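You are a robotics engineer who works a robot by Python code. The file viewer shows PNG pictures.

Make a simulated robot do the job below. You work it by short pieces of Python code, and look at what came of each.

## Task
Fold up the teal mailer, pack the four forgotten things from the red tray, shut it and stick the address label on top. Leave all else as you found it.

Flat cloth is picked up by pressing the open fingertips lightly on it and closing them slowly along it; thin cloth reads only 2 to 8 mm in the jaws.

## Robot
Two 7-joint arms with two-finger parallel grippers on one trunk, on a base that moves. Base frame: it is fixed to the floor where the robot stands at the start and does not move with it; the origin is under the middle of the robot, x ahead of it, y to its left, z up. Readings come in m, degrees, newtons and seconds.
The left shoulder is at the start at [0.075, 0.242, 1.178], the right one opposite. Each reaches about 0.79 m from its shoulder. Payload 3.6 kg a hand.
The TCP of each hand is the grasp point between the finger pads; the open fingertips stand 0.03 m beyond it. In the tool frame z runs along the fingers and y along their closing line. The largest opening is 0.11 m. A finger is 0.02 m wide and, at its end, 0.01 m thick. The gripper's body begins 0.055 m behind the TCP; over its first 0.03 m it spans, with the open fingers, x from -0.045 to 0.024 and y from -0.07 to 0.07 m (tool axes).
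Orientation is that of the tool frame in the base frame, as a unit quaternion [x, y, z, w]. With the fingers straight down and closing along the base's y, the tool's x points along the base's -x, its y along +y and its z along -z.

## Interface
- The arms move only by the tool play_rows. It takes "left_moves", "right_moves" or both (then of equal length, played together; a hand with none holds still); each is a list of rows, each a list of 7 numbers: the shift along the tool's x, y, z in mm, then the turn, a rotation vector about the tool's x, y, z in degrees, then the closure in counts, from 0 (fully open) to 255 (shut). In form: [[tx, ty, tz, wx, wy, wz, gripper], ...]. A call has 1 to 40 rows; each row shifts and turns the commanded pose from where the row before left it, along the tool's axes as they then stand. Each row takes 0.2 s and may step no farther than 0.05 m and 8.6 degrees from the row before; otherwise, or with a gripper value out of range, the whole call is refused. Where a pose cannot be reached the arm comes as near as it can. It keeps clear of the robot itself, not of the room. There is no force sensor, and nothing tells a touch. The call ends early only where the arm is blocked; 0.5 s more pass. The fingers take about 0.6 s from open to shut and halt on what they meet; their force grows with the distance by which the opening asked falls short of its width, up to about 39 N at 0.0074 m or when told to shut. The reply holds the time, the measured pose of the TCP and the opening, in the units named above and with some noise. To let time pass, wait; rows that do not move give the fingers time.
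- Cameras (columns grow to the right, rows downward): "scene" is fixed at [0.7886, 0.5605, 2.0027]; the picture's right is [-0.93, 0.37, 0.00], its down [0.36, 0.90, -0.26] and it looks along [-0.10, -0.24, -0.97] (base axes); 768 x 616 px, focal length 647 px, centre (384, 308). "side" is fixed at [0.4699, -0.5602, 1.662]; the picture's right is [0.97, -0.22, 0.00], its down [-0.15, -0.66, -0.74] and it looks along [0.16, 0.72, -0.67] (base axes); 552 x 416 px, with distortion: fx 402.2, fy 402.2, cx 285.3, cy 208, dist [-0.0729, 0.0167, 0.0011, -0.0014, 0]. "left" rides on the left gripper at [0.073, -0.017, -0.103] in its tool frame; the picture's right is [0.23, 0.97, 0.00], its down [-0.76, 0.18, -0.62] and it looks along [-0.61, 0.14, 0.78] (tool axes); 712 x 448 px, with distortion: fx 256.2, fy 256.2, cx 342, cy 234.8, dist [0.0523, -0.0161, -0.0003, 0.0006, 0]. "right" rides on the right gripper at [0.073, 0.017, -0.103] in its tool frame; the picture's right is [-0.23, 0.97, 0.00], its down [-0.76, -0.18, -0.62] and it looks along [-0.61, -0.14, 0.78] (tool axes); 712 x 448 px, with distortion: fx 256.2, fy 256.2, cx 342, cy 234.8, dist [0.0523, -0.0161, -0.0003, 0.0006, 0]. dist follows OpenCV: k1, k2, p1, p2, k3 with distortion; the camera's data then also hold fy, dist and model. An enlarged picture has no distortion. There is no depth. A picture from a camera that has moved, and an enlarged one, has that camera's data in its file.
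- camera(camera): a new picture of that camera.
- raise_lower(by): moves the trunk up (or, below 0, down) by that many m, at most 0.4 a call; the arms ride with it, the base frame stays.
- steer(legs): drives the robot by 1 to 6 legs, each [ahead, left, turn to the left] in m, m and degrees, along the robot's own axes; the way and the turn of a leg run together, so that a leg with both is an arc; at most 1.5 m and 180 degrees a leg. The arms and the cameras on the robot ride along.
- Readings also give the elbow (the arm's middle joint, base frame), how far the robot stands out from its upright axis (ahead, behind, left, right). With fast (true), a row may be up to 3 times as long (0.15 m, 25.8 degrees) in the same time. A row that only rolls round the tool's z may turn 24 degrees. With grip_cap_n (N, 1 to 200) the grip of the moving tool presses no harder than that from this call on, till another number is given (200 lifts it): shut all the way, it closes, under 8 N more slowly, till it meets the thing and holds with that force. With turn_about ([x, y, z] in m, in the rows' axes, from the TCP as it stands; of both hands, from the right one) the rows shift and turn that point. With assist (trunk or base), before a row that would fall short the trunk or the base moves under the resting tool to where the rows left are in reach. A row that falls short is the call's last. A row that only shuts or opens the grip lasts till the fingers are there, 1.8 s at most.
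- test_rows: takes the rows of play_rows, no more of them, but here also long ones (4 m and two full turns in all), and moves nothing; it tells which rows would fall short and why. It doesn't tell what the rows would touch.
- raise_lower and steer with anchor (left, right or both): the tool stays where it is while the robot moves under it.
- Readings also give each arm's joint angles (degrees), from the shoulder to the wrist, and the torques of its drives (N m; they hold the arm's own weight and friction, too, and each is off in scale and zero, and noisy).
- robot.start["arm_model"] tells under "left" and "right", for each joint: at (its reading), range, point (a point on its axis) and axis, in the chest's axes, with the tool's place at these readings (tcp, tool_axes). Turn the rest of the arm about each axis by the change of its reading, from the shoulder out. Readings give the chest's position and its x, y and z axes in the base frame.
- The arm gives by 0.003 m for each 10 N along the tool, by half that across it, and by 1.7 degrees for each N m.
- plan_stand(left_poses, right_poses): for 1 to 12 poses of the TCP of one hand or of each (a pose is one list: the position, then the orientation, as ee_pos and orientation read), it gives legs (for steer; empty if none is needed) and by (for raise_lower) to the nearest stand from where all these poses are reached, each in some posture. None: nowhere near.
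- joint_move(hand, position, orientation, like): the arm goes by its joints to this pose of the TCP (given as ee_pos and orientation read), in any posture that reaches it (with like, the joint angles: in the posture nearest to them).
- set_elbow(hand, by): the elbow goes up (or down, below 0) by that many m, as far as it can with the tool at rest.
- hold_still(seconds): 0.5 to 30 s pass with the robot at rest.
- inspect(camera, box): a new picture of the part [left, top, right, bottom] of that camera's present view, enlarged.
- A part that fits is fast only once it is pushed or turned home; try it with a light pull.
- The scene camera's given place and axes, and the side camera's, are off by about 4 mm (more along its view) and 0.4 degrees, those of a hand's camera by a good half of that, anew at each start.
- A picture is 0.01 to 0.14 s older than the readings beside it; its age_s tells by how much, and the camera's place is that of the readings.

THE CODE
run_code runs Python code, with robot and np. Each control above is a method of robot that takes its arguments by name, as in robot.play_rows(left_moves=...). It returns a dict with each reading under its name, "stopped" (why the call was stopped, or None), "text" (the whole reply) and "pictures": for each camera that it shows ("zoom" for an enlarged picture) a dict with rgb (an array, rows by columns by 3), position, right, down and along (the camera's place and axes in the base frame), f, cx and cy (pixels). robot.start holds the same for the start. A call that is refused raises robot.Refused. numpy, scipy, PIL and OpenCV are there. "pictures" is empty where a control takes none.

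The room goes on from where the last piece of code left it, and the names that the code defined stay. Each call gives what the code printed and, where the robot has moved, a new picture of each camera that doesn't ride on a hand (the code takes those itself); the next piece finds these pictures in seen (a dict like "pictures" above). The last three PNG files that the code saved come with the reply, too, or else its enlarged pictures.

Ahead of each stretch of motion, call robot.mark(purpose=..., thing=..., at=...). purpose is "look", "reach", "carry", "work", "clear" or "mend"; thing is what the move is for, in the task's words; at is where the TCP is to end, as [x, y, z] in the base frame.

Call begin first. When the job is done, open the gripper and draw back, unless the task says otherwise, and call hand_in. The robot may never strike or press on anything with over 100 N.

Request:
begin()

```text
The code runs in /workdir/runs/start0.
time: 0.0
left_ee_pos: [0.3724, 0.4482, 1.1151]
left_orientation: [0.0, 1.0, 0.001, 0.0]
left_gripper_width: 0.1099
left_joint angles: [78.3, 83.9, -43.3, 112.2, 163.8, -154.1, 94.8]
left_joint torques: [7.92, 3.92, 5.82, -0.07, 0.0, -0.01, 0.07]
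left_elbow: [0.13, 0.5497, 1.1781]
right_ee_pos: [0.5203, -0.3555, 1.1026]
right_orientation: [0.001, 1.0, 0.001, 0.0]
right_gripper_width: 0.1102
right_joint angles: [112.7, 55.8, -89.1, 87.8, 143.7, -128.8, 79.2]
right_joint torques: [13.3, -2.65, 9.67, -0.52, 0.01, -0.21, 0.16]
right_elbow: [0.2653, -0.4847, 1.2291]
trunk travel left (down, up): [-0.294, 0.469]
robot x, y, heading: [0.0023, 0.0034, 0.1]
stands out: [0.571, 0.27, 0.616, 0.548]
chest position: [0.0568, 0.0002, 1.1819]
chest axes: [[0.9882, 0.0, -0.1533], [0.0, 1.0, 0.0], [0.1533, 0.0, 0.9882]]
at 0 s; pictures: scene, side
```

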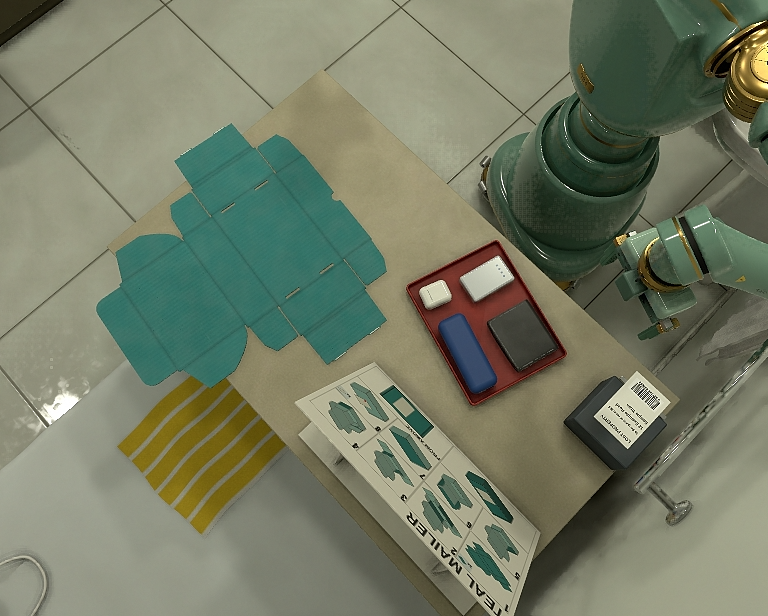

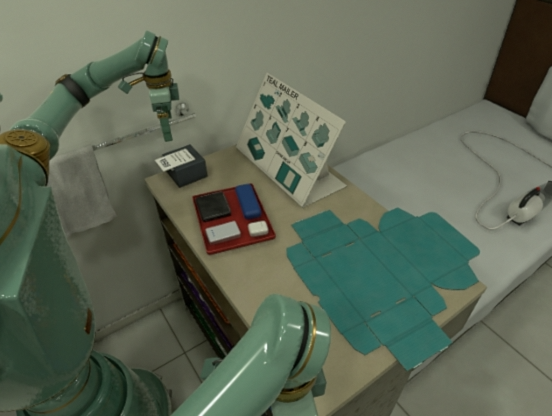

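```python
import json
print(robot.start.keys())
print(robot.start['arm_model'])
from PIL import Image
def save(p,name):
    Image.fromarray(p['rgb']).save(name)
r=robot.inspect(camera='side',box=[230,65,355,215]); save(r['pictures']['zoom'],'a.png'); print(r['text'])
r=robot.inspect(camera='scene',box=[285,350,550,616]); save(r['pictures']['zoom'],'b.png')
r=robot.inspect(camera='scene',box=[85,110,400,400]); save(r['pictures']['zoom'],'c.png')
print({k:v for k,v in r['pictures']['zoom'].items() if k!='rgb'})
```

```text
dict_keys(['stopped', 'text', 'time', 'left_ee_pos', 'left_orientation', 'left_gripper_width', 'left_joint angles', 'left_joint torques', 'left_elbow', 'right_ee_pos', 'right_orientation', 'right_gripper_width', 'right_joint angles', 'right_joint torques', 'right_elbow', 'trunk travel left (down, up)', 'robot x, y, heading', 'stands out', 'chest position', 'chest axes', 'pictures', 'arm_model'])
{'left': {'at': [78.31, 83.85, -43.31, 112.25, 163.78, -154.11, 94.76], 'range': [[-66.0, 170.0], [-23.0, 147.0], [-147.0, 147.0], [2.0, 144.0], [-164.0, 164.0], [-164.0, 164.0], [-172.0, 172.0]], 'point': [[0.0194, 0.1736, 0.0002], [0.0194, 0.2417, 0.0002], [0.0292, 0.3347, -0.0018], [0.0759, 0.5497, 0.0102], [0.1536, 0.5348, 0.0658], [0.2935, 0.4477, 0.1716], [0.3019, 0.4477, 0.1172]], 'axis': [[0.0, -1.0, 0.0], [0.2021, 0.0, 0.9794], [-0.1049, -0.9942, 0.0216], [0.5699, -0.0779, -0.818], [-0.7146, 0.4445, -0.5402], [-0.9294, 0.0712, 0.3622], [-0.1531, -0.0001, 0.9882]], 'slides': [False, False, False, False, False, False, False], 'tcp': [0.3226, 0.4477, -0.0162], 'tool_axes': [[-0.9882, -0.0007, -0.1531], [-0.0007, 1.0, 0.0], [0.1531, 0.0001, -0.9882]]}, 'right': {'at': [112.72, 55.77, -89.05, 87.78, 143.74, -128.84, 79.18], 'range': [[-66.0, 170.0], [-23.0,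 147.0], [-147.0, 147.0], [2.0, 144.0], [-164.0, 164.0], [-164.0, 164.0], [-172.0, 172.0]], 'point': [[0.0194, -0.1737, 0.0002], [0.0194, -0.2418, 0.0002], [0.068, -0.3192, 0.0205], [0.2033, -0.4833, 0.0778], [0.289, -0.4592, 0.1154], [0.4409, -0.3554, 0.1826], [0.4493, -0.3554, 0.1282]], 'axis': [[0.0, -1.0, 0.0], [0.3867, 0.0, -0.9222], [0.5188, -0.8267, 0.2175], [-0.3992, -0.0094, 0.9168], [0.7755, 0.5301, 0.3431], [0.9172, -0.1627, -0.3638], [0.1534, 0.0001, -0.9882]], 'slides': [False, False, False, False, False, False, False], 'tcp': [0.47, -0.3554, -0.0052], 'tool_axes': [[-0.9882, 0.0002, -0.1534], [0.0002, 1.0, 0.0001], [0.1534, 0.0001, -0.9882]]}}
2.75 times; it has an f, cx and cy of its own
{'position': array([0.7886, 0.5605, 2.0027]), 'right': array([-0.9286,  0.3712,  0.    ]), 'down': array([ 0.3585,  0.8968, -0.2592]), 'along': array([-0.0962, -0.2406, -0.9658]), 'f': 1373.8, 'cx': 684.6, 'cy': 420.6, 'age_s': 0.098}
at 0 s; pictures: a.png, b.png, c.png
```

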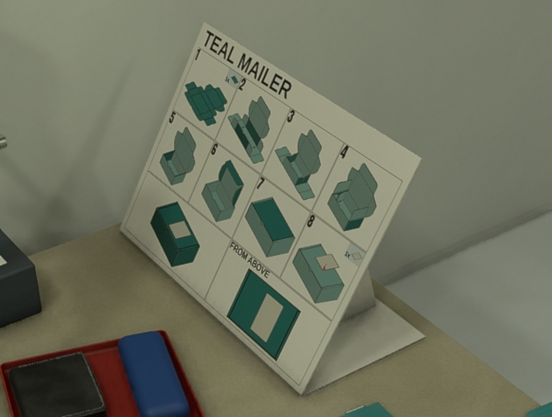

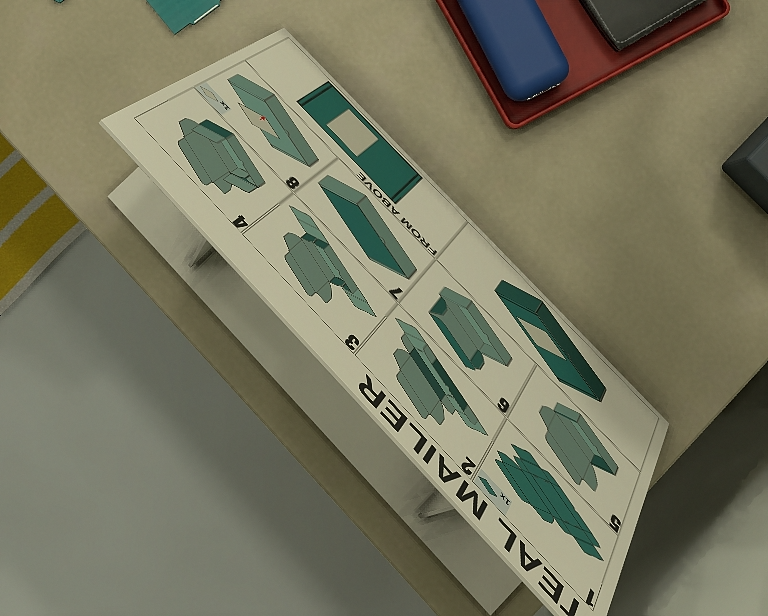

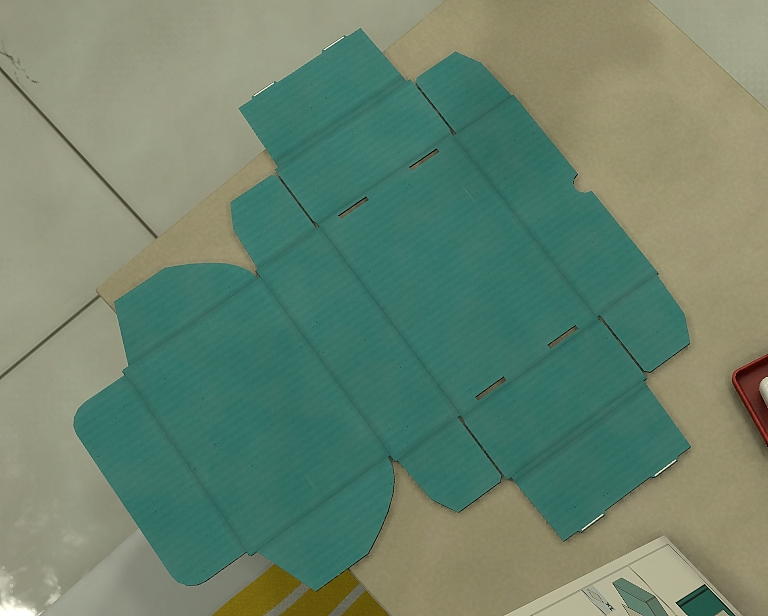

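```python
import cv2
r=robot.camera(camera='left'); save(r['pictures']['left'],'l.png'); PL=r['pictures']['left']
r=robot.camera(camera='right'); save(r['pictures']['right'],'r.png'); PR=r['pictures']['right']
print({k:v for k,v in PL.items() if k!='rgb'})
# rectified card from side camera tiles
def zoom(cam,box):
    return robot.inspect(camera=cam,box=box)['pictures']['zoom']
z=zoom('side',[246,78,338,170]); print(z['rgb'].shape)
im=Image.fromarray(z['rgb']).resize((z['rgb'].shape[1]*2,z['rgb'].shape[0]*2),Image.LANCZOS); im.save('a.png')
```

```text
{'position': array([0.2998, 0.4312, 1.2171]), 'right': array([-0.2279,  0.9737,  0.0012]), 'down': array([0.7626, 0.1777, 0.6221]), 'along': array([ 0.6055,  0.1427, -0.783 ]), 'f': 256.2, 'cx': 342.0, 'cy': 234.8, 'fy': 256.2, 'dist': array([ 0.0523, -0.0161, -0.0003,  0.0006,  0.    ]), 'model': 'radial', 'age_s': 0.084}
(417, 552, 3)
at 0 s; pictures: l.png, r.png, a.png
```

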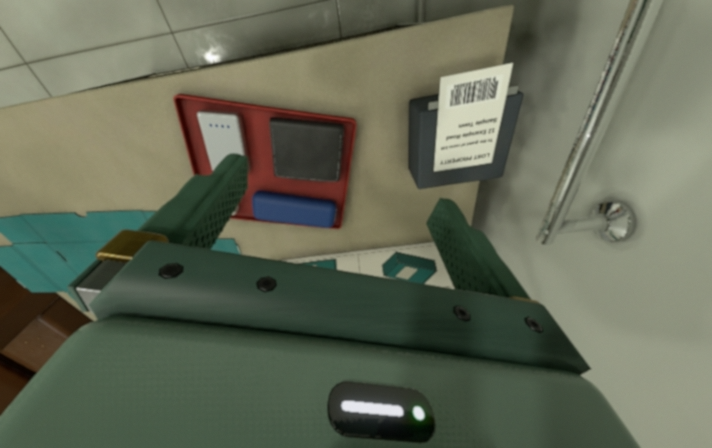

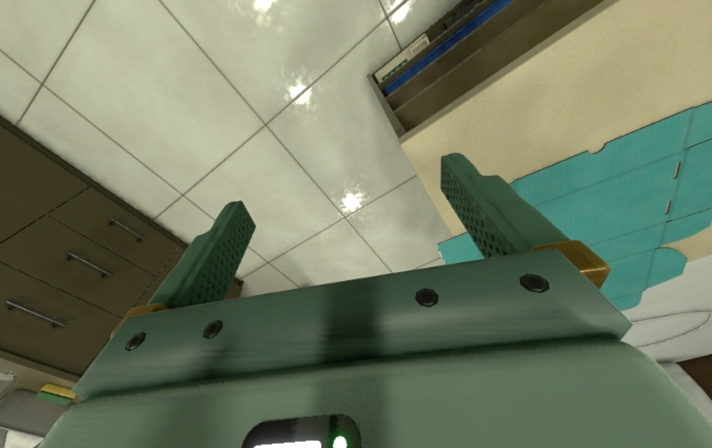

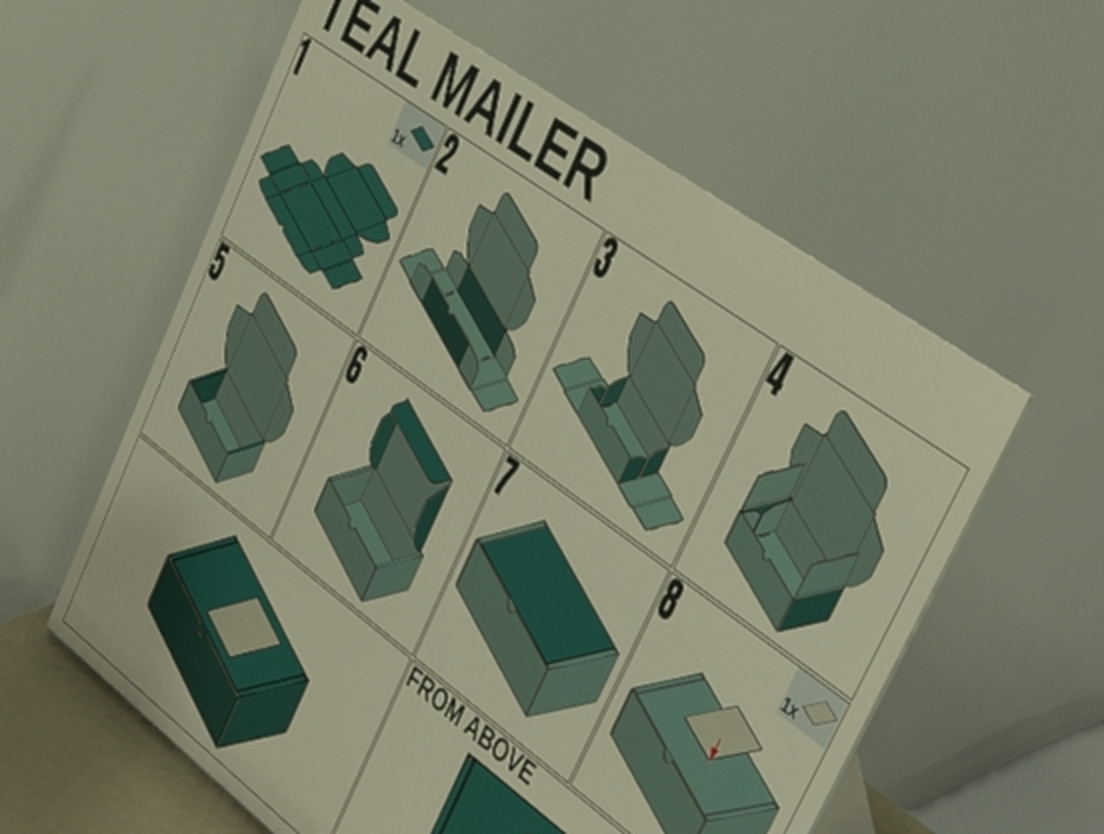

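```python
from scipy.spatial.transform import Rotation as Rot
np.set_printoptions(precision=4,suppress=True,linewidth=160)
def axes(p):
    R=np.array([p['right'],p['down'],p['along']],float)
    U,_,Vt=np.linalg.svd(R); return U@Vt
def ray(p,uv):
    K=np.array([[p['f'],0,p['cx']],[0,p.get('fy',p['f']),p['cy']],[0,0,1.]])
    d=p.get('dist',None)
    if d is None: n=np.array([(uv[0]-p['cx'])/p['f'],(uv[1]-p['cy'])/K[1,1]])
    else: n=cv2.undistortPoints(np.array([[uv]],float),K,np.array(d,float))[0,0]
    v=axes(p).T@np.array([n[0],n[1],1]); return np.array(p['position'],float),v/np.linalg.norm(v)
def proj(p,X):
    X=np.atleast_2d(np.array(X,float)); C=(X-np.array(p['position']))@axes(p).T
    n=C[:,:2]/C[:,2:]
    d=p.get('dist',None)
    if d is not None:
        k1,k2,p1,p2,k3=d; x,y=n.T; r2=x*x+y*y; k=1+k1*r2+k2*r2**2+k3*r2**3
        n=np.stack([x*k+2*p1*x*y+p2*(r2+2*x*x), y*k+p1*(r2+2*y*y)+2*p2*x*y],1)
    return n*np.array([p['f'],p.get('fy',p['f'])])+np.array([p['cx'],p['cy']])
def onz(p,uv,z):
    o,d=ray(p,uv); return o+d*(z-o[2])/d[2]
def tri(*obs):
    A=np.zeros((3,3));b=np.zeros(3);rs=[]
    for p,uv in obs:
        o,d=ray(p,uv);M=np.eye(3)-np.outer(d,d);A+=M;b+=M@o;rs.append((o,M))
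    X=np.linalg.solve(A,b); return X,[round(float(np.linalg.norm(M@(X-o)))*1000,1) for o,M in rs]
def rect(p,O,U,V,w,h,res):
    # plane picture: origin O, cols along U, rows along V, res m/px
    jj,ii=np.meshgrid(np.arange(w),np.arange(h))
    X=np.array(O)+res*(jj.reshape(-1,1)*np.array(U)+ii.reshape(-1,1)*np.array(V))
    uv=proj(p,X).reshape(h,w,2).astype(np.float32)
    return cv2.remap(p['rgb'],uv[...,0],uv[...,1],cv2.INTER_CUBIC)
S0=robot.start['pictures']['scene']; D0=robot.start['pictures']['side']
print({k:v for k,v in D0.items() if k!='rgb'})
zs=zoom('scene',[85,110,400,400]); zd=zoom('side',[275,195,495,380]); save(zd,'a.png')
zc=zoom('side',[230,65,355,215])
src=np.float32([[205,23],[421,158],[303,394],[120,231]]); dst=np.float32([[0,0],[1200,0],[1200,1100],[0,1100]])
H=cv2.getPerspectiveTransform(src,dst)
out=np.zeros((1100,1200,3),np.uint8)
for box in ([230,65,322,135],[262,90,354,160],[230,120,322,190],[262,140,354,210]):
    z=zoom('side',box)
    # map: out px -> zc px -> ray -> z px
    jj,ii=np.meshgrid(np.arange(1200),np.arange(1100))
    q=cv2.perspectiveTransform(np.stack([jj,ii],-1).astype(np.float32).reshape(-1,1,2),np.linalg.inv(H)).reshape(-1,2)
    n=np.c_[(q[:,0]-zc['cx'])/zc['f'],(q[:,1]-zc['cy'])/zc['f'],np.ones(len(q))]@axes(zc)+zc['position']
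    uv=proj(z,n).reshape(1100,1200,2).astype(np.float32)
    ok=(uv[...,0]>1)&(uv[...,1]>1)&(uv[...,0]<z['rgb'].shape[1]-2)&(uv[...,1]<z['rgb'].shape[0]-2)
    w=cv2.remap(z['rgb'],uv[...,0],uv[...,1],cv2.INTER_CUBIC); out[ok]=w[ok]
Image.fromarray(out).save('b.png')
```

```text
{'position': array([ 0.4699, -0.5602,  1.662 ]), 'right': array([ 0.9749, -0.2226,  0.    ]), 'down': array([-0.1498, -0.6558, -0.7399]), 'along': array([ 0.1647,  0.7213, -0.6727]), 'f': 402.2, 'cx': 285.3, 'cy': 208.0, 'fy': 402.2, 'dist': array([-0.0729,  0.0167,  0.0011, -0.0014,  0.    ]), 'model': 'radial', 'age_s': 0.09}
at 0 s; pictures: a.png, b.png
```

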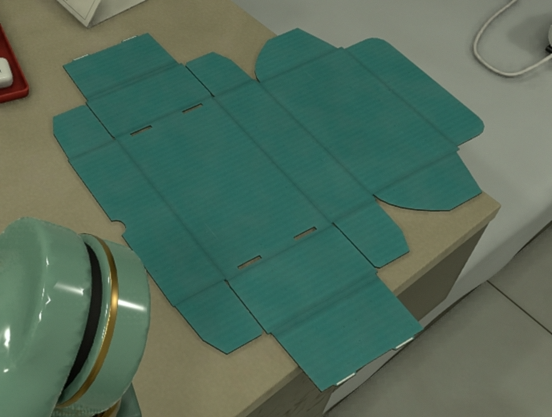

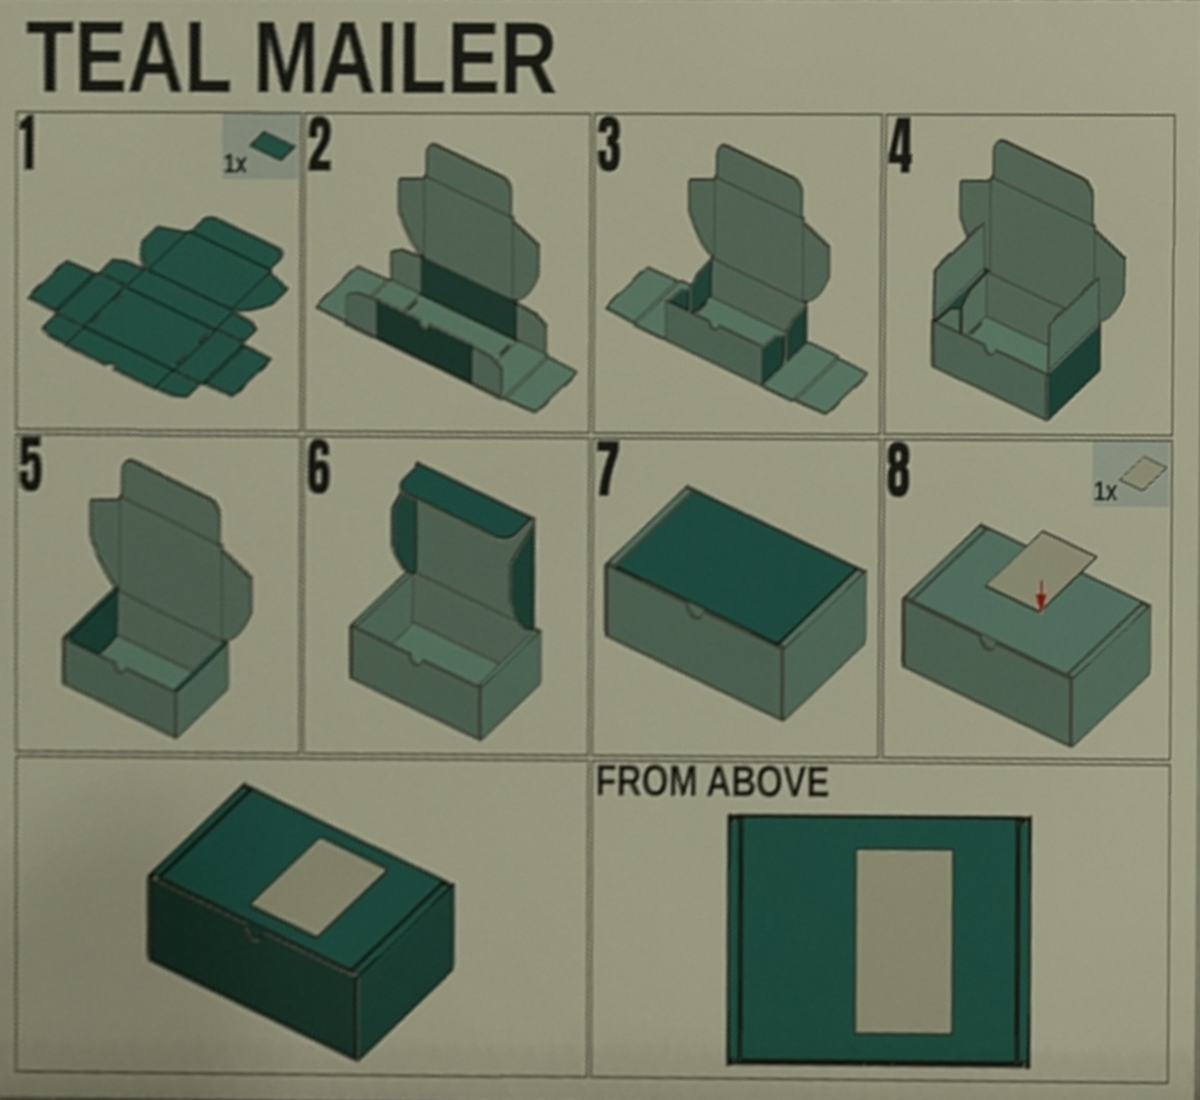

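```python
pairs=[((424,158),(249,261)),((353,207),(304,232)),((562,336),(141,130)),((490,388),(192,107)),((361,29),(320,389)),((239,104),(422,326)),((690,447),(63,66)),((565,541),(148,33)),((97,291),(500,204)),((115,302),(481,191)),((318,591),(298,28))]
for a,b in pairs: print(tri((zs,a),(zd,b)))
```

```text
(array([ 0.8066, -0.0697,  0.8086]), [3.4, 3.4])
(array([ 0.8843, -0.0473,  0.8075]), [2.7, 2.7])
(array([0.7472, 0.1449, 0.8059]), [3.4, 3.4])
(array([0.8248, 0.1675, 0.8066]), [2.9, 2.9])
(array([ 0.8189, -0.2229,  0.8082]), [3.4, 3.4])
(array([ 0.9517, -0.1864,  0.8131]), [2.7, 2.7])
(array([0.6773, 0.285 , 0.8021]), [3.8, 3.8])
(array([0.8123, 0.3231, 0.8025]), [4.4, 4.4])
(array([ 1.1323, -0.059 ,  0.8011]), [2.9, 2.9])
(array([ 1.1181, -0.0397,  0.8058]), [2.5, 2.5])
(array([1.0283, 0.2841, 0.8026]), [4.1, 4.1])
at 0 s; pictures: none, as the robot has not moved
```

```python
from PIL import ImageDraw
def topview(p,z,x0,x1,y0,y1,res,name=None,grid=0.05):
    # picture: up = +x, left = +y
    w=int((y1-y0)/res);h=int((x1-x0)/res)
    im=Image.fromarray(rect(p,[x1,y1,z],[0,-1,0],[-1,0,0],w,h,res)); d=ImageDraw.Draw(im)
    if grid:
        for x in np.arange(np.ceil(x0/grid)*grid,x1,grid):
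            r=(x1-x)/res; d.line([(0,r),(12,r)],fill=(255,255,0)); d.text((14,r-5),'%.2f'%x,fill=(255,255,0))
            for y in np.arange(np.ceil(y0/grid)*grid,y1,grid):
                c=(y1-y)/res; d.line([(c-2,r),(c+2,r)],fill=(255,255,0)); d.line([(c,r-2),(c,r+2)],fill=(255,255,0))
        for y in np.arange(np.ceil(y0/grid)*grid,y1,grid):
            c=(y1-y)/res; d.text((c-10,2),'%.2f'%y,fill=(255,255,0))
    if name: im.save(name)
    return im
topview(S0,0.805,0.25,1.25,-0.35,0.85,0.001,'a.png')
zr=zoom('right',[430,80,712,320]); save(zr,'b.png')
zl=zoom('left',[160,40,540,280]); save(zl,'c.png')
```

```text
at 0 s; pictures: a.png, b.png, c.png
```

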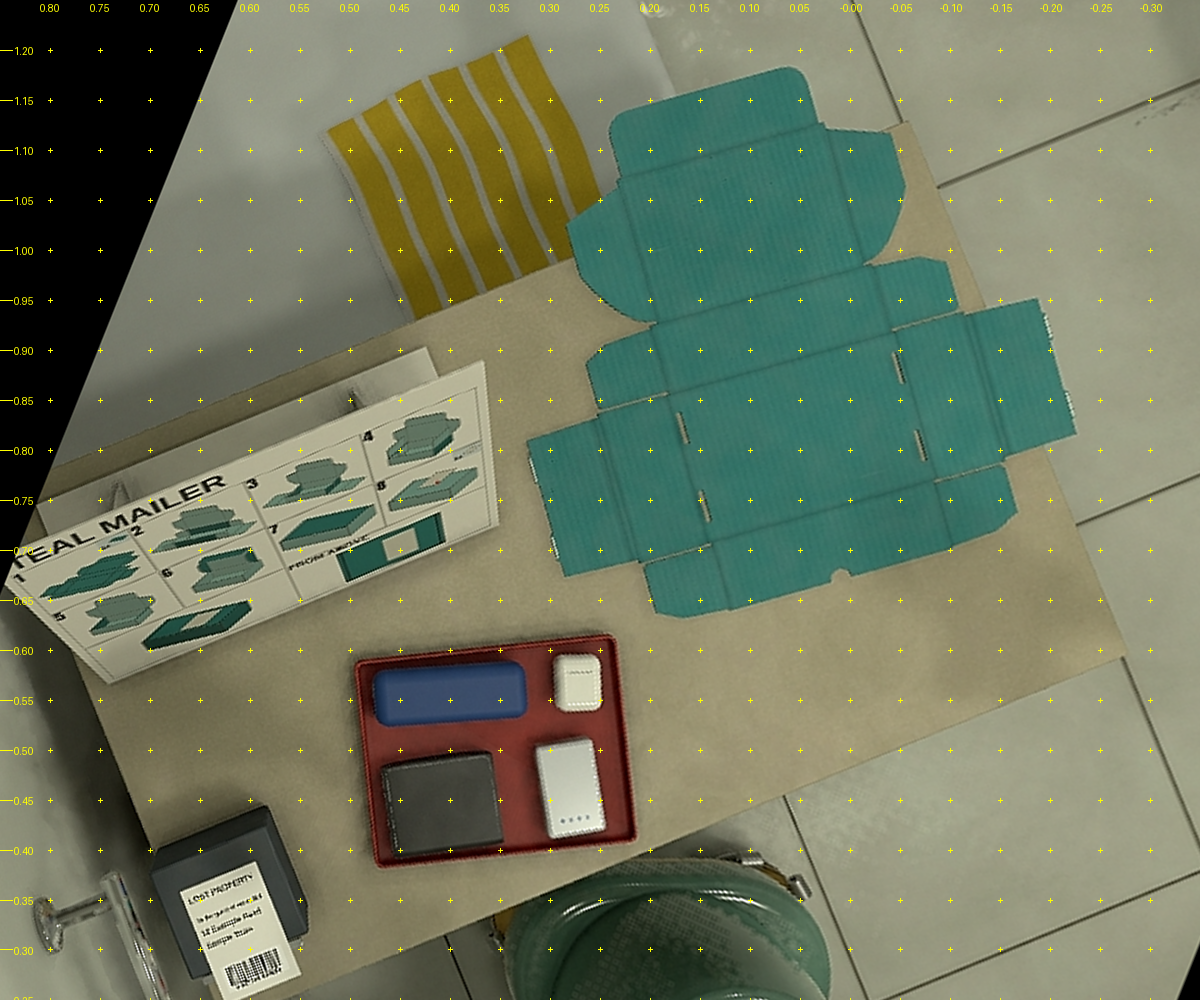

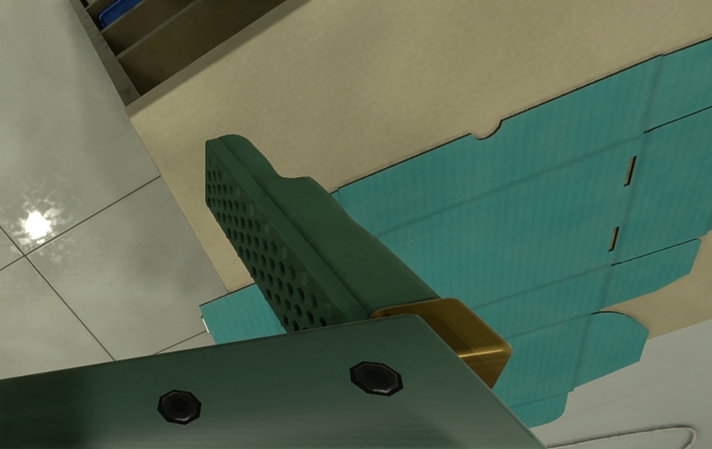

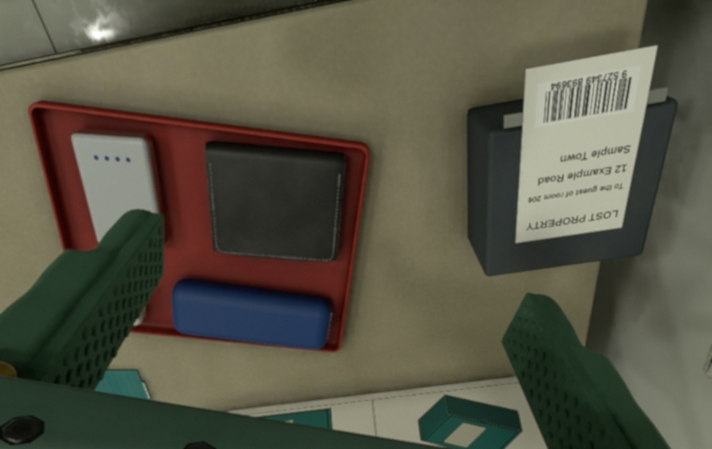

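```python
# right hand cam correspondences with scene zoom and side zoom
obs=[((562,336),(141,130),(630,171)),((490,388),(192,107),(615,238)),((361,29),(320,389),(200,305))]
for a,b,c in obs: print(tri((zs,a),(zr,c)),tri((zd,b),(zr,c)))
# table corner near-right
print(tri((S0,(322,69)),(zr,(130,116))))
def boxrect(cam,C,ang,z,x0,x1,y0,y1,res,tiles,name=None,grid=0.02):
    ex=np.array([np.cos(ang),np.sin(ang),0]);ey=np.array([-np.sin(ang),np.cos(ang),0])
    w=int(round((y1-y0)/res));h=int(round((x1-x0)/res))
    O=np.array([C[0],C[1],z])+x1*ex+y1*ey
    jj,ii=np.meshgrid(np.arange(w),np.arange(h))
    X=O-res*(jj.reshape(-1,1)*ey+ii.reshape(-1,1)*ex)
    out=np.zeros((h,w,3),np.uint8)
    for p in tiles:
        uv=proj(p,X).reshape(h,w,2).astype(np.float32)
        ok=(uv[...,0]>1)&(uv[...,1]>1)&(uv[...,0]<p['rgb'].shape[1]-2)&(uv[...,1]<p['rgb'].shape[0]-2)
        wv=cv2.remap(p['rgb'],uv[...,0],uv[...,1],cv2.INTER_CUBIC); out[ok]=wv[ok]
    im=Image.fromarray(out); d=ImageDraw.Draw(im)
    if grid:
        for x in np.arange(np.ceil(x0/grid)*grid,x1,grid):
            r=(x1-x)/res; d.text((2,r-5),'%d'%round(x*1000),fill=(255,255,0))
            for y in np.arange(np.ceil(y0/grid)*grid,y1,grid):
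                c=(y1-y)/res; d.point([(c,r),(c+1,r),(c-1,r),(c,r+1),(c,r-1)],fill=(255,255,0))
        for y in np.arange(np.ceil(y0/grid)*grid,y1,grid):
            c=(y1-y)/res; d.text((c-10,2),'%d'%round(y*1000),fill=(255,255,0))
    if name: im.save(name)
    return im
tiles=[zs]+[zoom('scene',[x,y,x+160,y+128]) for x in (90,240) for y in (115,205,280)]
P=[onz(zs,a,0.805) for a in [(424,158),(353,207),(562,336),(490,388)]]
C0=np.mean(P,0); print(C0); d=(P[2]+P[3]-P[0]-P[1]); ang0=np.arctan2(d[1],d[0])-np.pi/2; print(np.degrees(ang0),np.linalg.norm(d)/2)
boxrect('scene',C0,ang0,0.805,-0.17,0.39,-0.28,0.28,0.0004,tiles,'a.png')
```

```text
(array([0.7477, 0.1437, 0.8055]), [4.3, 4.3]) (array([0.7508, 0.1426, 0.8065]), [1.1, 1.1])
(array([0.8251, 0.1662, 0.8058]), [3.6, 3.6]) (array([0.8284, 0.1663, 0.8059]), [1.0, 1.0])
(array([ 0.8186, -0.2256,  0.8075]), [4.3, 4.3]) (array([ 0.8202, -0.2271,  0.8119]), [1.9, 1.9])
(array([ 0.5996, -0.2802,  0.8035]), [4.6, 4.6])
[0.8129 0.049  0.805 ]
15.49368769829063 0.22368531826444404
at 0 s; pictures: a.png
```

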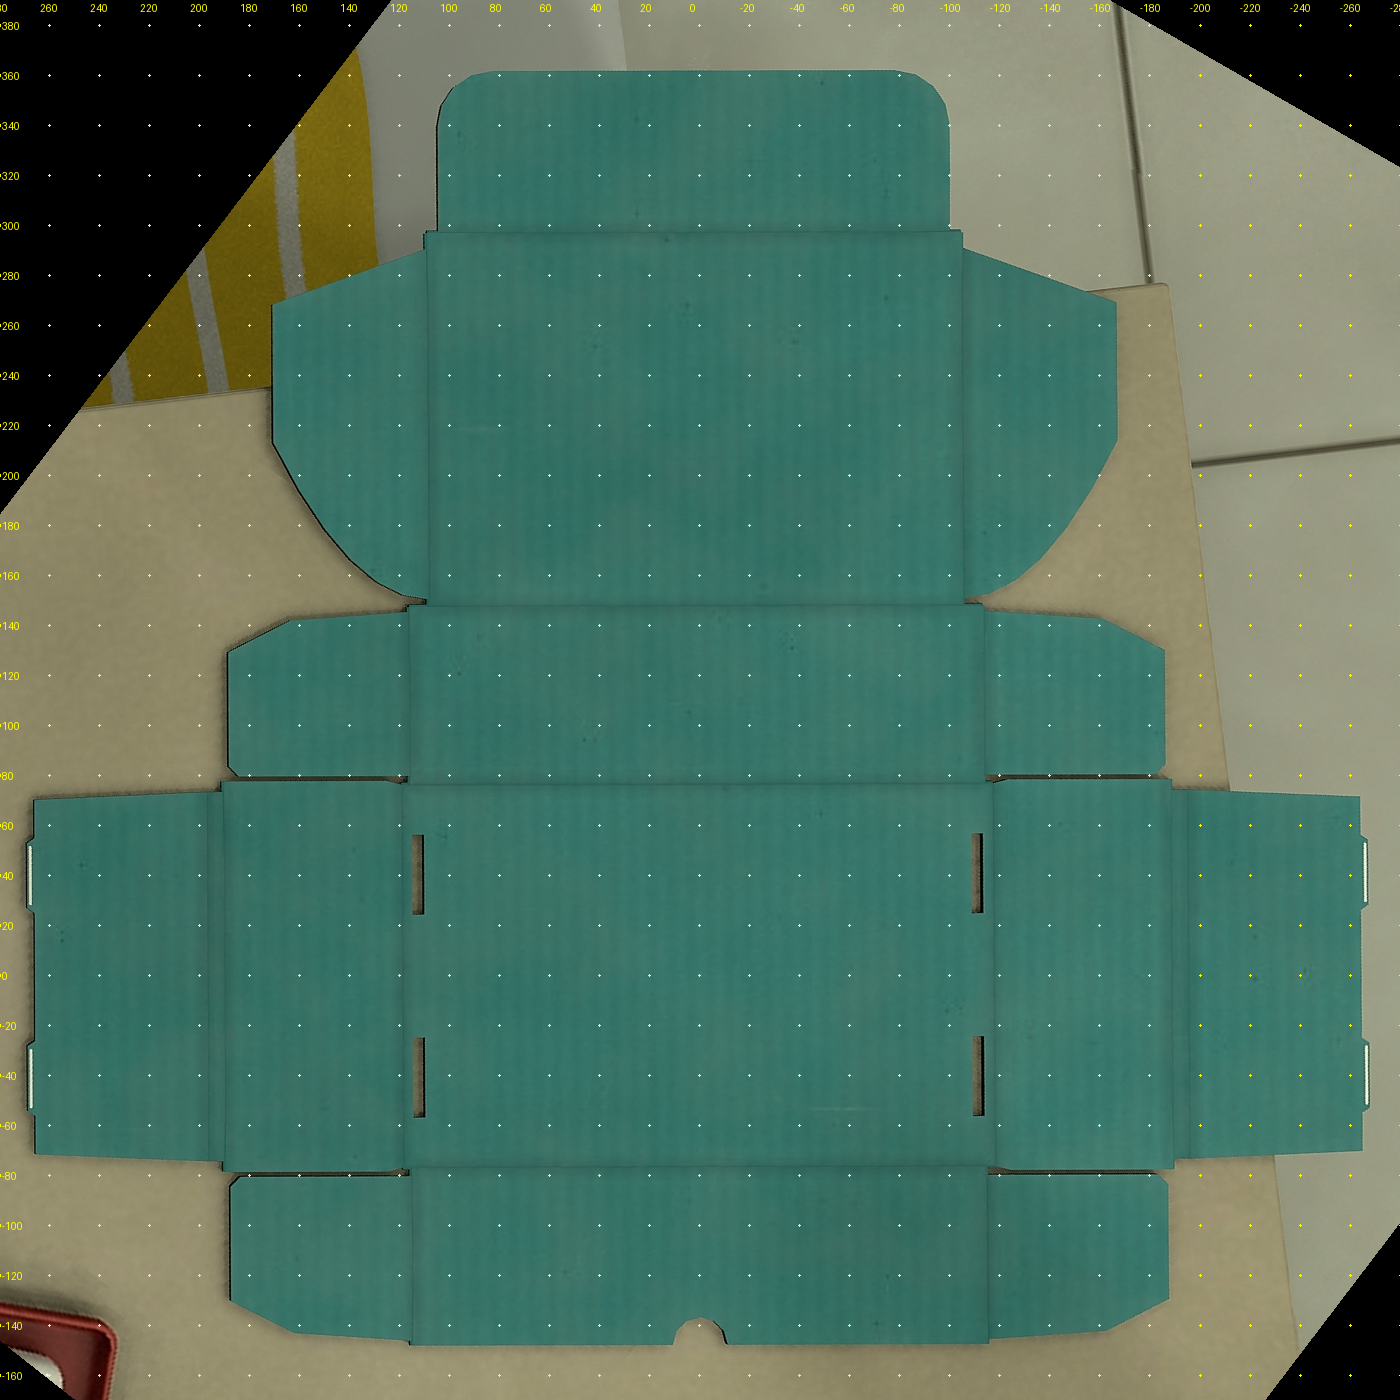

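```python
zs2=zoom('scene',[395,230,685,480]); save(zs2,'a.png')
zd2=zoom('side',[135,135,290,262]); im=Image.fromarray(zd2['rgb']); im.resize((im.width*2,im.height*2),Image.LANCZOS).save('b.png')
zf=zoom('left',[400,170,560,290]); zf2=zoom('left',[120,140,280,260])
Image.fromarray(np.vstack([zf['rgb'],zf2['rgb']])).save('c.png')
print(zs2['rgb'].shape,zd2['rgb'].shape)
```

```text
(616, 768, 3) (417, 552, 3)
at 0 s; pictures: a.png, b.png, c.png
```

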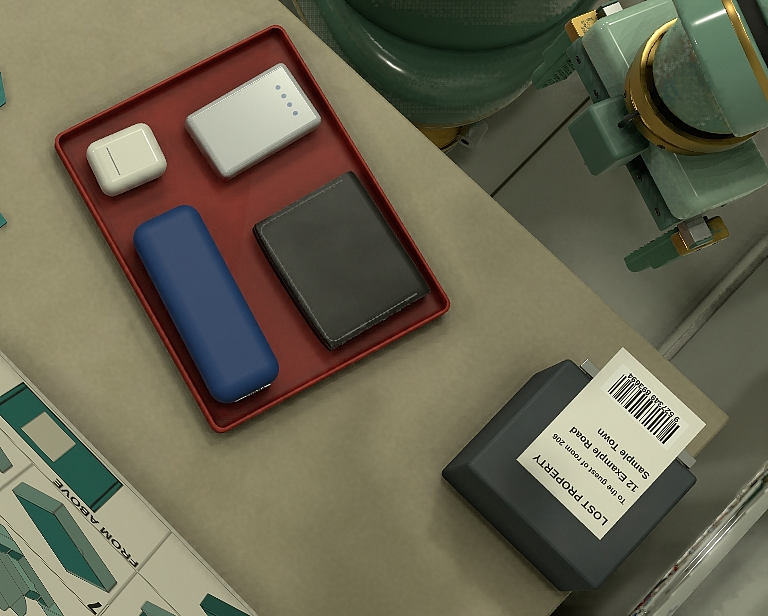

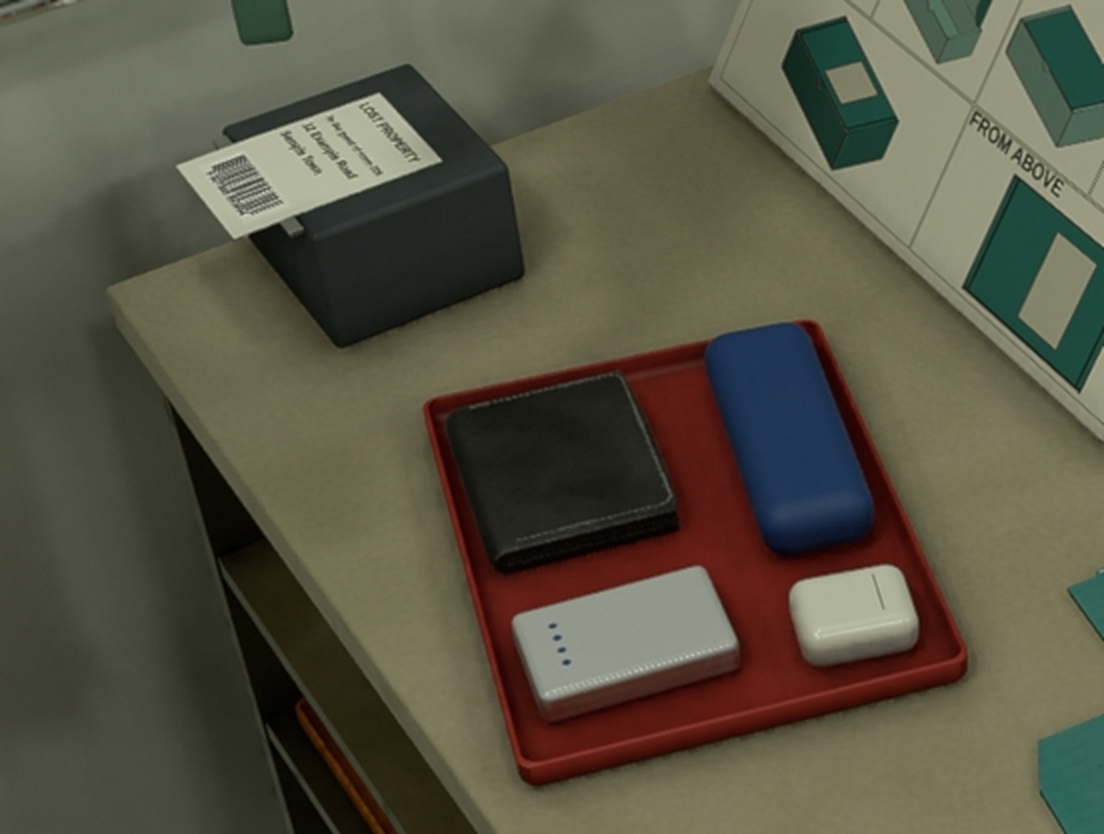

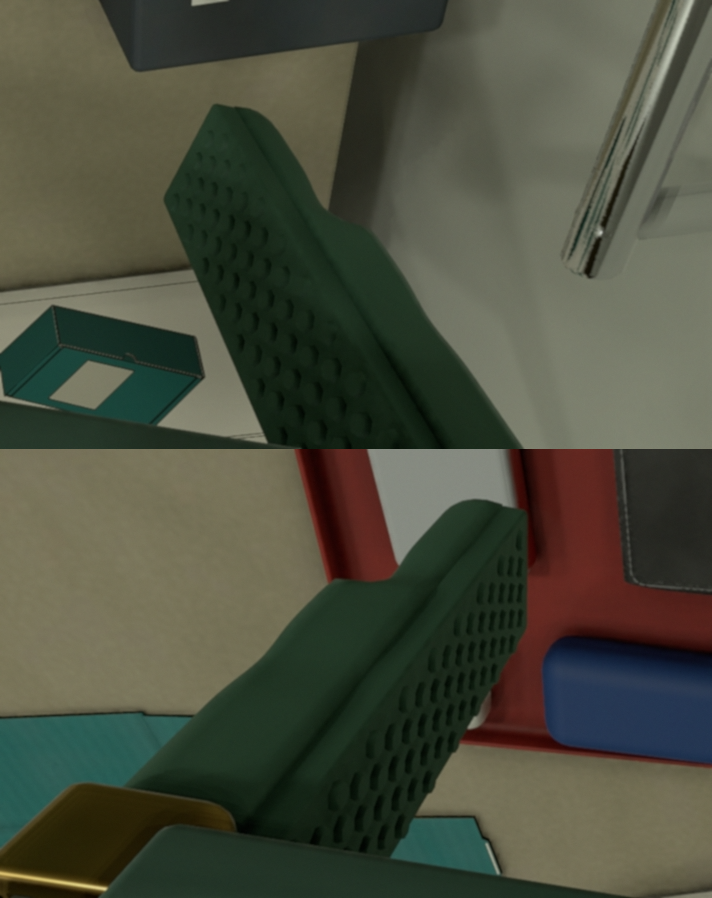

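```python
from scipy.optimize import least_squares
h=lambda u,v:(u/2-0.25,v/2-0.25)
PTS=[
 [('S',zs2,(623,347)),('D',zd2,h(235,237)),('L',zl,(526,69))],
 [('S',zs2,(706,423)),('D',zd2,h(177,166)),('L',zl,(658,45))],
 [('S',zs2,(601,539)),('D',zd2,h(379,93)),('L',zl,(621,227))],
 [('S',zs2,(516,459)),('D',zd2,h(442,160)),('L',zl,(516,242))],
 [('S',zs2,(278,87)),('D',zd2,h(567,662)),('L',zl,(96,157))],
 [('S',zs2,(296,113)),('D',zd2,h(552,626)),('L',zl,(133,160))],
 [('S',zs,(424,158)),('D',zd,(249,261))],[('S',zs,(353,207)),('D',zd,(304,232))],
 [('S',zs,(562,336)),('D',zd,(141,130)),('R',zr,(630,171))],
 [('S',zs,(490,388)),('D',zd,(192,107)),('R',zr,(615,238))],
 [('S',zs,(361,29)),('D',zd,(320,389)),('R',zr,(200,305))],
 [('S',zs,(239,104)),('D',zd,(422,326))],[('S',zs,(690,447)),('D',zd,(63,66))],[('S',zs,(565,541)),('D',zd,(148,33))],
 [('S',zs,(115,302)),('D',zd,(481,191))],[('S',zs,(318,591)),('D',zd,(298,28))],
 [('S',S0,(322,69)),('R',zr,(130,116))],
]
def corr(p,c):
    q=dict(p); A=axes(p); Rm=Rot.from_rotvec(c[3:]).as_matrix()
    q['position']=np.array(p['position'])+A.T@c[:3]
    A2=Rm@A; q['right'],q['down'],q['along']=A2; return q
names=['S','D','L','R']
sig={'S':[.003,.003,.005]+[np.radians(.3)]*3,'D':[.003,.003,.005]+[np.radians(.3)]*3,'L':[.0015,.0015,.003]+[np.radians(.17)]*3,'R':[.0015,.0015,.003]+[np.radians(.17)]*3}
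def BA(PTS,extra=None):
    X0=np.array([tri(*[(p,uv) for _,p,uv in o])[0] for o in PTS])
    def f(x):
        C={n:x[6*i:6*i+6] for i,n in enumerate(names)}; X=x[24:].reshape(-1,3); r=[]
        for n in names: r+=list(C[n]/sig[n])
        for Xi,o in zip(X,PTS):
            for n,p,uv in o: r+=list((proj(corr(p,C[n]),Xi)[0]-uv)/0.8)
        if extra: r+=list(extra(X,C))
        return np.array(r)
    s=least_squares(f,np.r_[np.zeros(24),X0.ravel()],x_scale=0.003)
    return {n:s.x[6*i:6*i+6] for i,n in enumerate(names)},s.x[24:].reshape(-1,3),s
flat=[6,7,8,9,12,13,14]
CC,XX,s=BA(PTS,lambda X,C:(X[flat,2]-X[flat,2].mean())/0.0007)
print(CC);print(XX);print(np.abs(s.fun).max(),np.sqrt(np.mean(s.fun**2)))
```

```text
{'S': array([-0.0017, -0.0003, -0.0004,  0.0048,  0.0064,  0.0004]), 'D': array([ 0.0016,  0.001 , -0.0062, -0.0006, -0.0004,  0.0003]), 'L': array([-0.0003, -0.0003, -0.0045, -0.0012,  0.0018, -0.0004]), 'R': array([ 0.0013, -0.0007,  0.0027, -0.0011, -0.0001, -0.0009])}
[[ 0.3155  0.5513  0.8723]
 [ 0.2861  0.6218  0.8725]
 [ 0.3923  0.6653  0.8736]
 [ 0.4216  0.5947  0.8731]
 [ 0.4489  0.269   0.8213]
 [ 0.4448  0.295   0.8199]
 [ 0.8153 -0.0695  0.801 ]
 [ 0.8937 -0.0469  0.8009]
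 [ 0.7549  0.1463  0.8008]
 [ 0.8329  0.1693  0.8011]
 [ 0.8283 -0.2245  0.8   ]
 [ 0.962  -0.1871  0.806 ]
 [ 0.6843  0.2869  0.8001]
 [ 0.8194  0.3255  0.8003]
 [ 1.1292 -0.0392  0.8006]
 [ 1.037   0.2866  0.7989]
 [ 0.6074 -0.2802  0.7943]]
1.8972194208011217 0.5961036245282759
at 0 s; pictures: none, as the robot has not moved
```

```python
def SC(p): return corr(p,CC['S'])
def DC(p): return corr(p,CC['D'])
ZT=0.7985
S=SC(S0)
c_fr=onz(S,(322,69),ZT); c_br=onz(SC(zs),(96,291),ZT); c_fl=onz(SC(zs2),(729,415),ZT)
print(c_fr,c_br,c_fl, onz(DC(zd),(500,204),ZT), onz(DC(zd2),h(108,288),ZT), onz(corr(zr,CC['R']),(130,116),ZT))
print(np.degrees(np.arctan2(*(c_br-c_fr)[1::-1])),np.degrees(np.arctan2(*(c_fl-c_fr)[1::-1]))-90,np.linalg.norm(c_br-c_fr),np.linalg.norm(c_fl-c_fr))
tl=[S]+[SC(zoom('scene',[x,y,x+256,y+205])) for x in (80,280,480) for y in (40,220,400)]
boxrect('scene',c_fr,np.radians(22),ZT,-0.5,0.72,-0.15,1.15,0.001,tl,'a.png',grid=0.05)
# own kinematics
AM=robot.start['arm_model']
def fk(hand,q,full=False):
    m=AM[hand]; T=np.eye(4); pts=[]
    for i in range(7):
        a=np.array(m['axis'][i]);a=a/np.linalg.norm(a);p=np.array(m['point'][i])
        pts.append((T[:3,:3]@p+T[:3,3],T[:3,:3]@a))
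        Rm=Rot.from_rotvec(a*np.radians(q[i]-m['at'][i])).as_matrix()
        Ti=np.eye(4);Ti[:3,:3]=Rm;Ti[:3,3]=p-Rm@p;T=T@Ti
    P=T[:3,:3]@np.array(m['tcp'])+T[:3,3]; Rm=T[:3,:3]@np.array(m['tool_axes']).T
    return (P,Rm,pts) if full else (P,Rm)
st=robot.start
CP=np.array(st['chest position']);CA=np.array(st['chest axes']).T
for hand in ('left','right'):
    P,Rm,pts=fk(hand,st[hand+'_joint angles'],True); print(CP+CA@P,st[hand+'_ee_pos']);print(CA@Rm); print([list((CP+CA@p).round(3)) for p,a in pts])
```

```text
[ 0.6079 -0.2771  0.7985] [ 1.1433 -0.0573  0.7985] [0.2345 0.6266 0.7985] [ 1.1419 -0.0605  0.7985] [0.2346 0.6249 0.7985] [ 0.6058 -0.2808  0.7985]
22.31266469503244 22.448549483924197 0.578817203916822 0.9777825757511575
[0.373  0.4482 1.1165] [0.3724, 0.4482, 1.1151]
[[-1.     -0.0029 -0.0004]
 [-0.0029  1.     -0.0004]
 [ 0.0004 -0.0004 -1.    ]]
[[np.float64(0.076), np.float64(0.174), np.float64(1.179)], [np.float64(0.076), np.float64(0.242), np.float64(1.179)], [np.float64(0.085), np.float64(0.335), np.float64(1.176)], [np.float64(0.133), np.float64(0.55), np.float64(1.18)], [np.float64(0.218), np.float64(0.535), np.float64(1.223)], [np.float64(0.373), np.float64(0.448), np.float64(1.307)], [np.float64(0.373), np.float64(0.448), np.float64(1.252)]]
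[ 0.5204 -0.3554  1.1043] [0.5203, -0.3555, 1.1026]
[[-1.0001  0.0014 -0.0005]
 [ 0.0013  1.     -0.0003]
 [ 0.0005 -0.0003 -1.0001]]
[[np.float64(0.076), np.float64(-0.174), np.float64(1.179)], [np.float64(0.076), np.float64(-0.242), np.float64(1.179)], [np.float64(0.127), np.float64(-0.319), np.float64(1.192)], [np.float64(0.27), np.float64(-0.483), np.float64(1.227)], [np.float64(0.36), np.float64(-0.459), np.float64(1.251)], [np.float64(0.52), np.float64(-0.355), np.float64(1.294)], [np.float64(0.52), np.float64(-0.355), np.float64(1.239)]]
at 0 s; pictures: a.png
```

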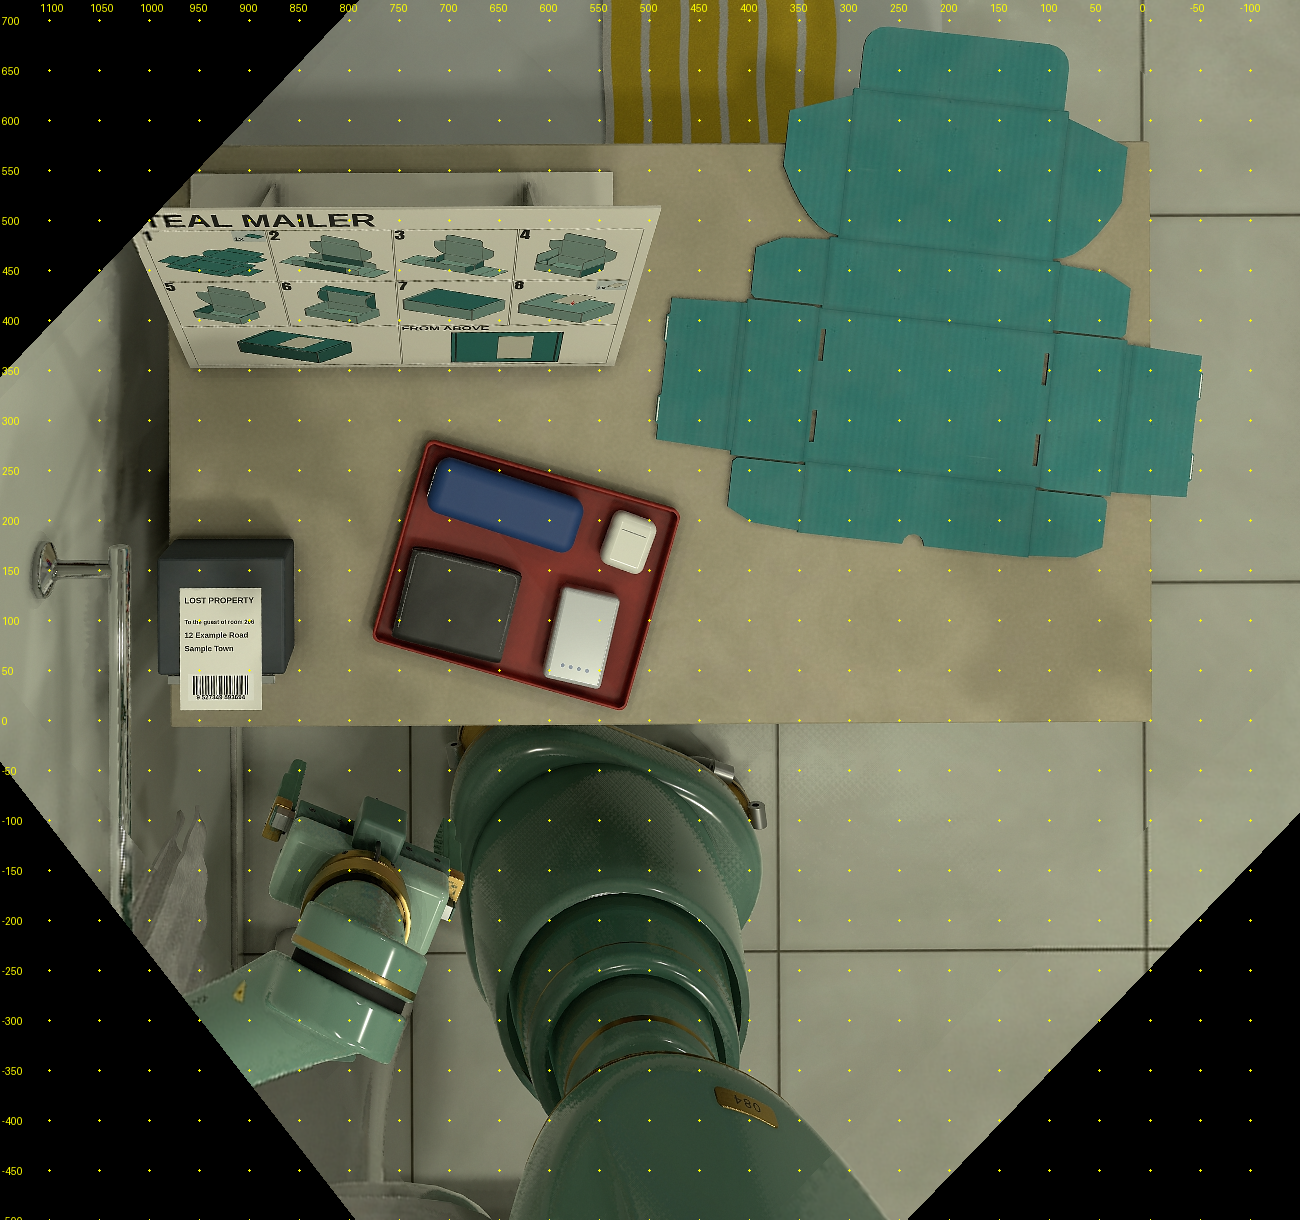

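```python
TA=np.radians(22.35); TO=np.array([0.607,-0.279,0])
def Rz(a): return Rot.from_rotvec([0,0,a]).as_matrix()
def T2W(p): return TO+Rz(TA)@np.array(p,float)
def W2T(p): return Rz(-TA)@(np.array(p,float)-TO)
for uv in [(483,165),(485,195),(565,287),(500,245)]: print('base',onz(S,uv,0.05),onz(S,uv,0.15))
R_=corr(PR,CC['R'])
for uv in [(0,116),(186,245),(241,281)]: print('cabinet',W2T(onz(R_,uv,0.0)))
print('shelf foot',W2T(onz(R_,(368,76),0.0)))
print('cab scene',W2T(onz(S,(0,50),0)),W2T(onz(S,(70,0),0)))
ZB=0.801
BC=np.r_[XX[6:10,:2].mean(0),ZB]; d=XX[8]+XX[9]-XX[6]-XX[7]; BA_=np.arctan2(d[1],d[0])-np.pi/2
print(BC,np.degrees(BA_),W2T(BC))
def toolR(z,x):
    z=np.array(z,float);z/=np.linalg.norm(z);x=np.array(x,float);x=x-z*(x@z);x/=np.linalg.norm(x)
    return np.c_[x,np.cross(z,x),z]
def pose7(P,Rm): return list(map(float,P))+list(map(float,Rot.from_matrix(Rm).as_quat()))
BC2=T2W([0.122,0.12,ZB]); RB=Rz(BA_)
def B(p,C=None): return (BC2 if C is None else C)+RB@np.array(p,float)/1000
sd=lambda a:np.sin(np.radians(a)); cd=lambda a:np.cos(np.radians(a))
Ld=RB@toolR([sd(30),0,-cd(30)],[-1,0,0]); Lv=RB@toolR([0,0,-1],[-1,0,0])
lp=[pose7(B([-15,30,30],BC),Ld),pose7(B([-15,30,30]),Ld),pose7(B([0,50,30]),Lv),pose7(B([0,100,130]),Lv)]
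rp=[pose7(B([200,-125,-15]),RB@toolR([sd(30),cd(30),0],[0,0,1])),pose7(B([60,-125,130]),RB@toolR([0,1,0],[-1,0,0])),pose7(B([-150,-60,0]),RB@toolR([1,0,-1],[-1,0,0])),pose7(B([0,-100,150]),Lv),pose7(B([0,-270,0]),RB@toolR([0,1,-1],[-1,0,0]))]
r=robot.plan_stand(left_poses=lp,right_poses=rp); print(r['text'])
```

```text
base [ 0.1258 -0.256   0.05  ] [ 0.1598 -0.2143  0.15  ]
base [ 0.1634 -0.1551  0.05  ] [ 0.1955 -0.1185  0.15  ]
base [0.0576 0.2251 0.05  ] [0.0951 0.2422 0.15  ]
base [0.1894 0.0214 0.05  ] [0.2201 0.049  0.15  ]
cabinet [-0.76   -1.3593  0.    ]
cabinet [ 0.1236 -1.3696  0.    ]
cabinet [ 0.5378 -1.3579  0.    ]
shelf foot [0.0154 0.002  0.    ]
cab scene [ 0.455  -1.3314  0.    ] [ 0.1456 -1.3261  0.    ]
[0.8242 0.0498 0.801 ] 15.665683765498313 [0.3259 0.2215 0.801 ]
legs: [[0.225, -0.45, 0.0], [0.0, 0.0, 30.0]]
by: -0.1
at 0 s; pictures: scene, side
```

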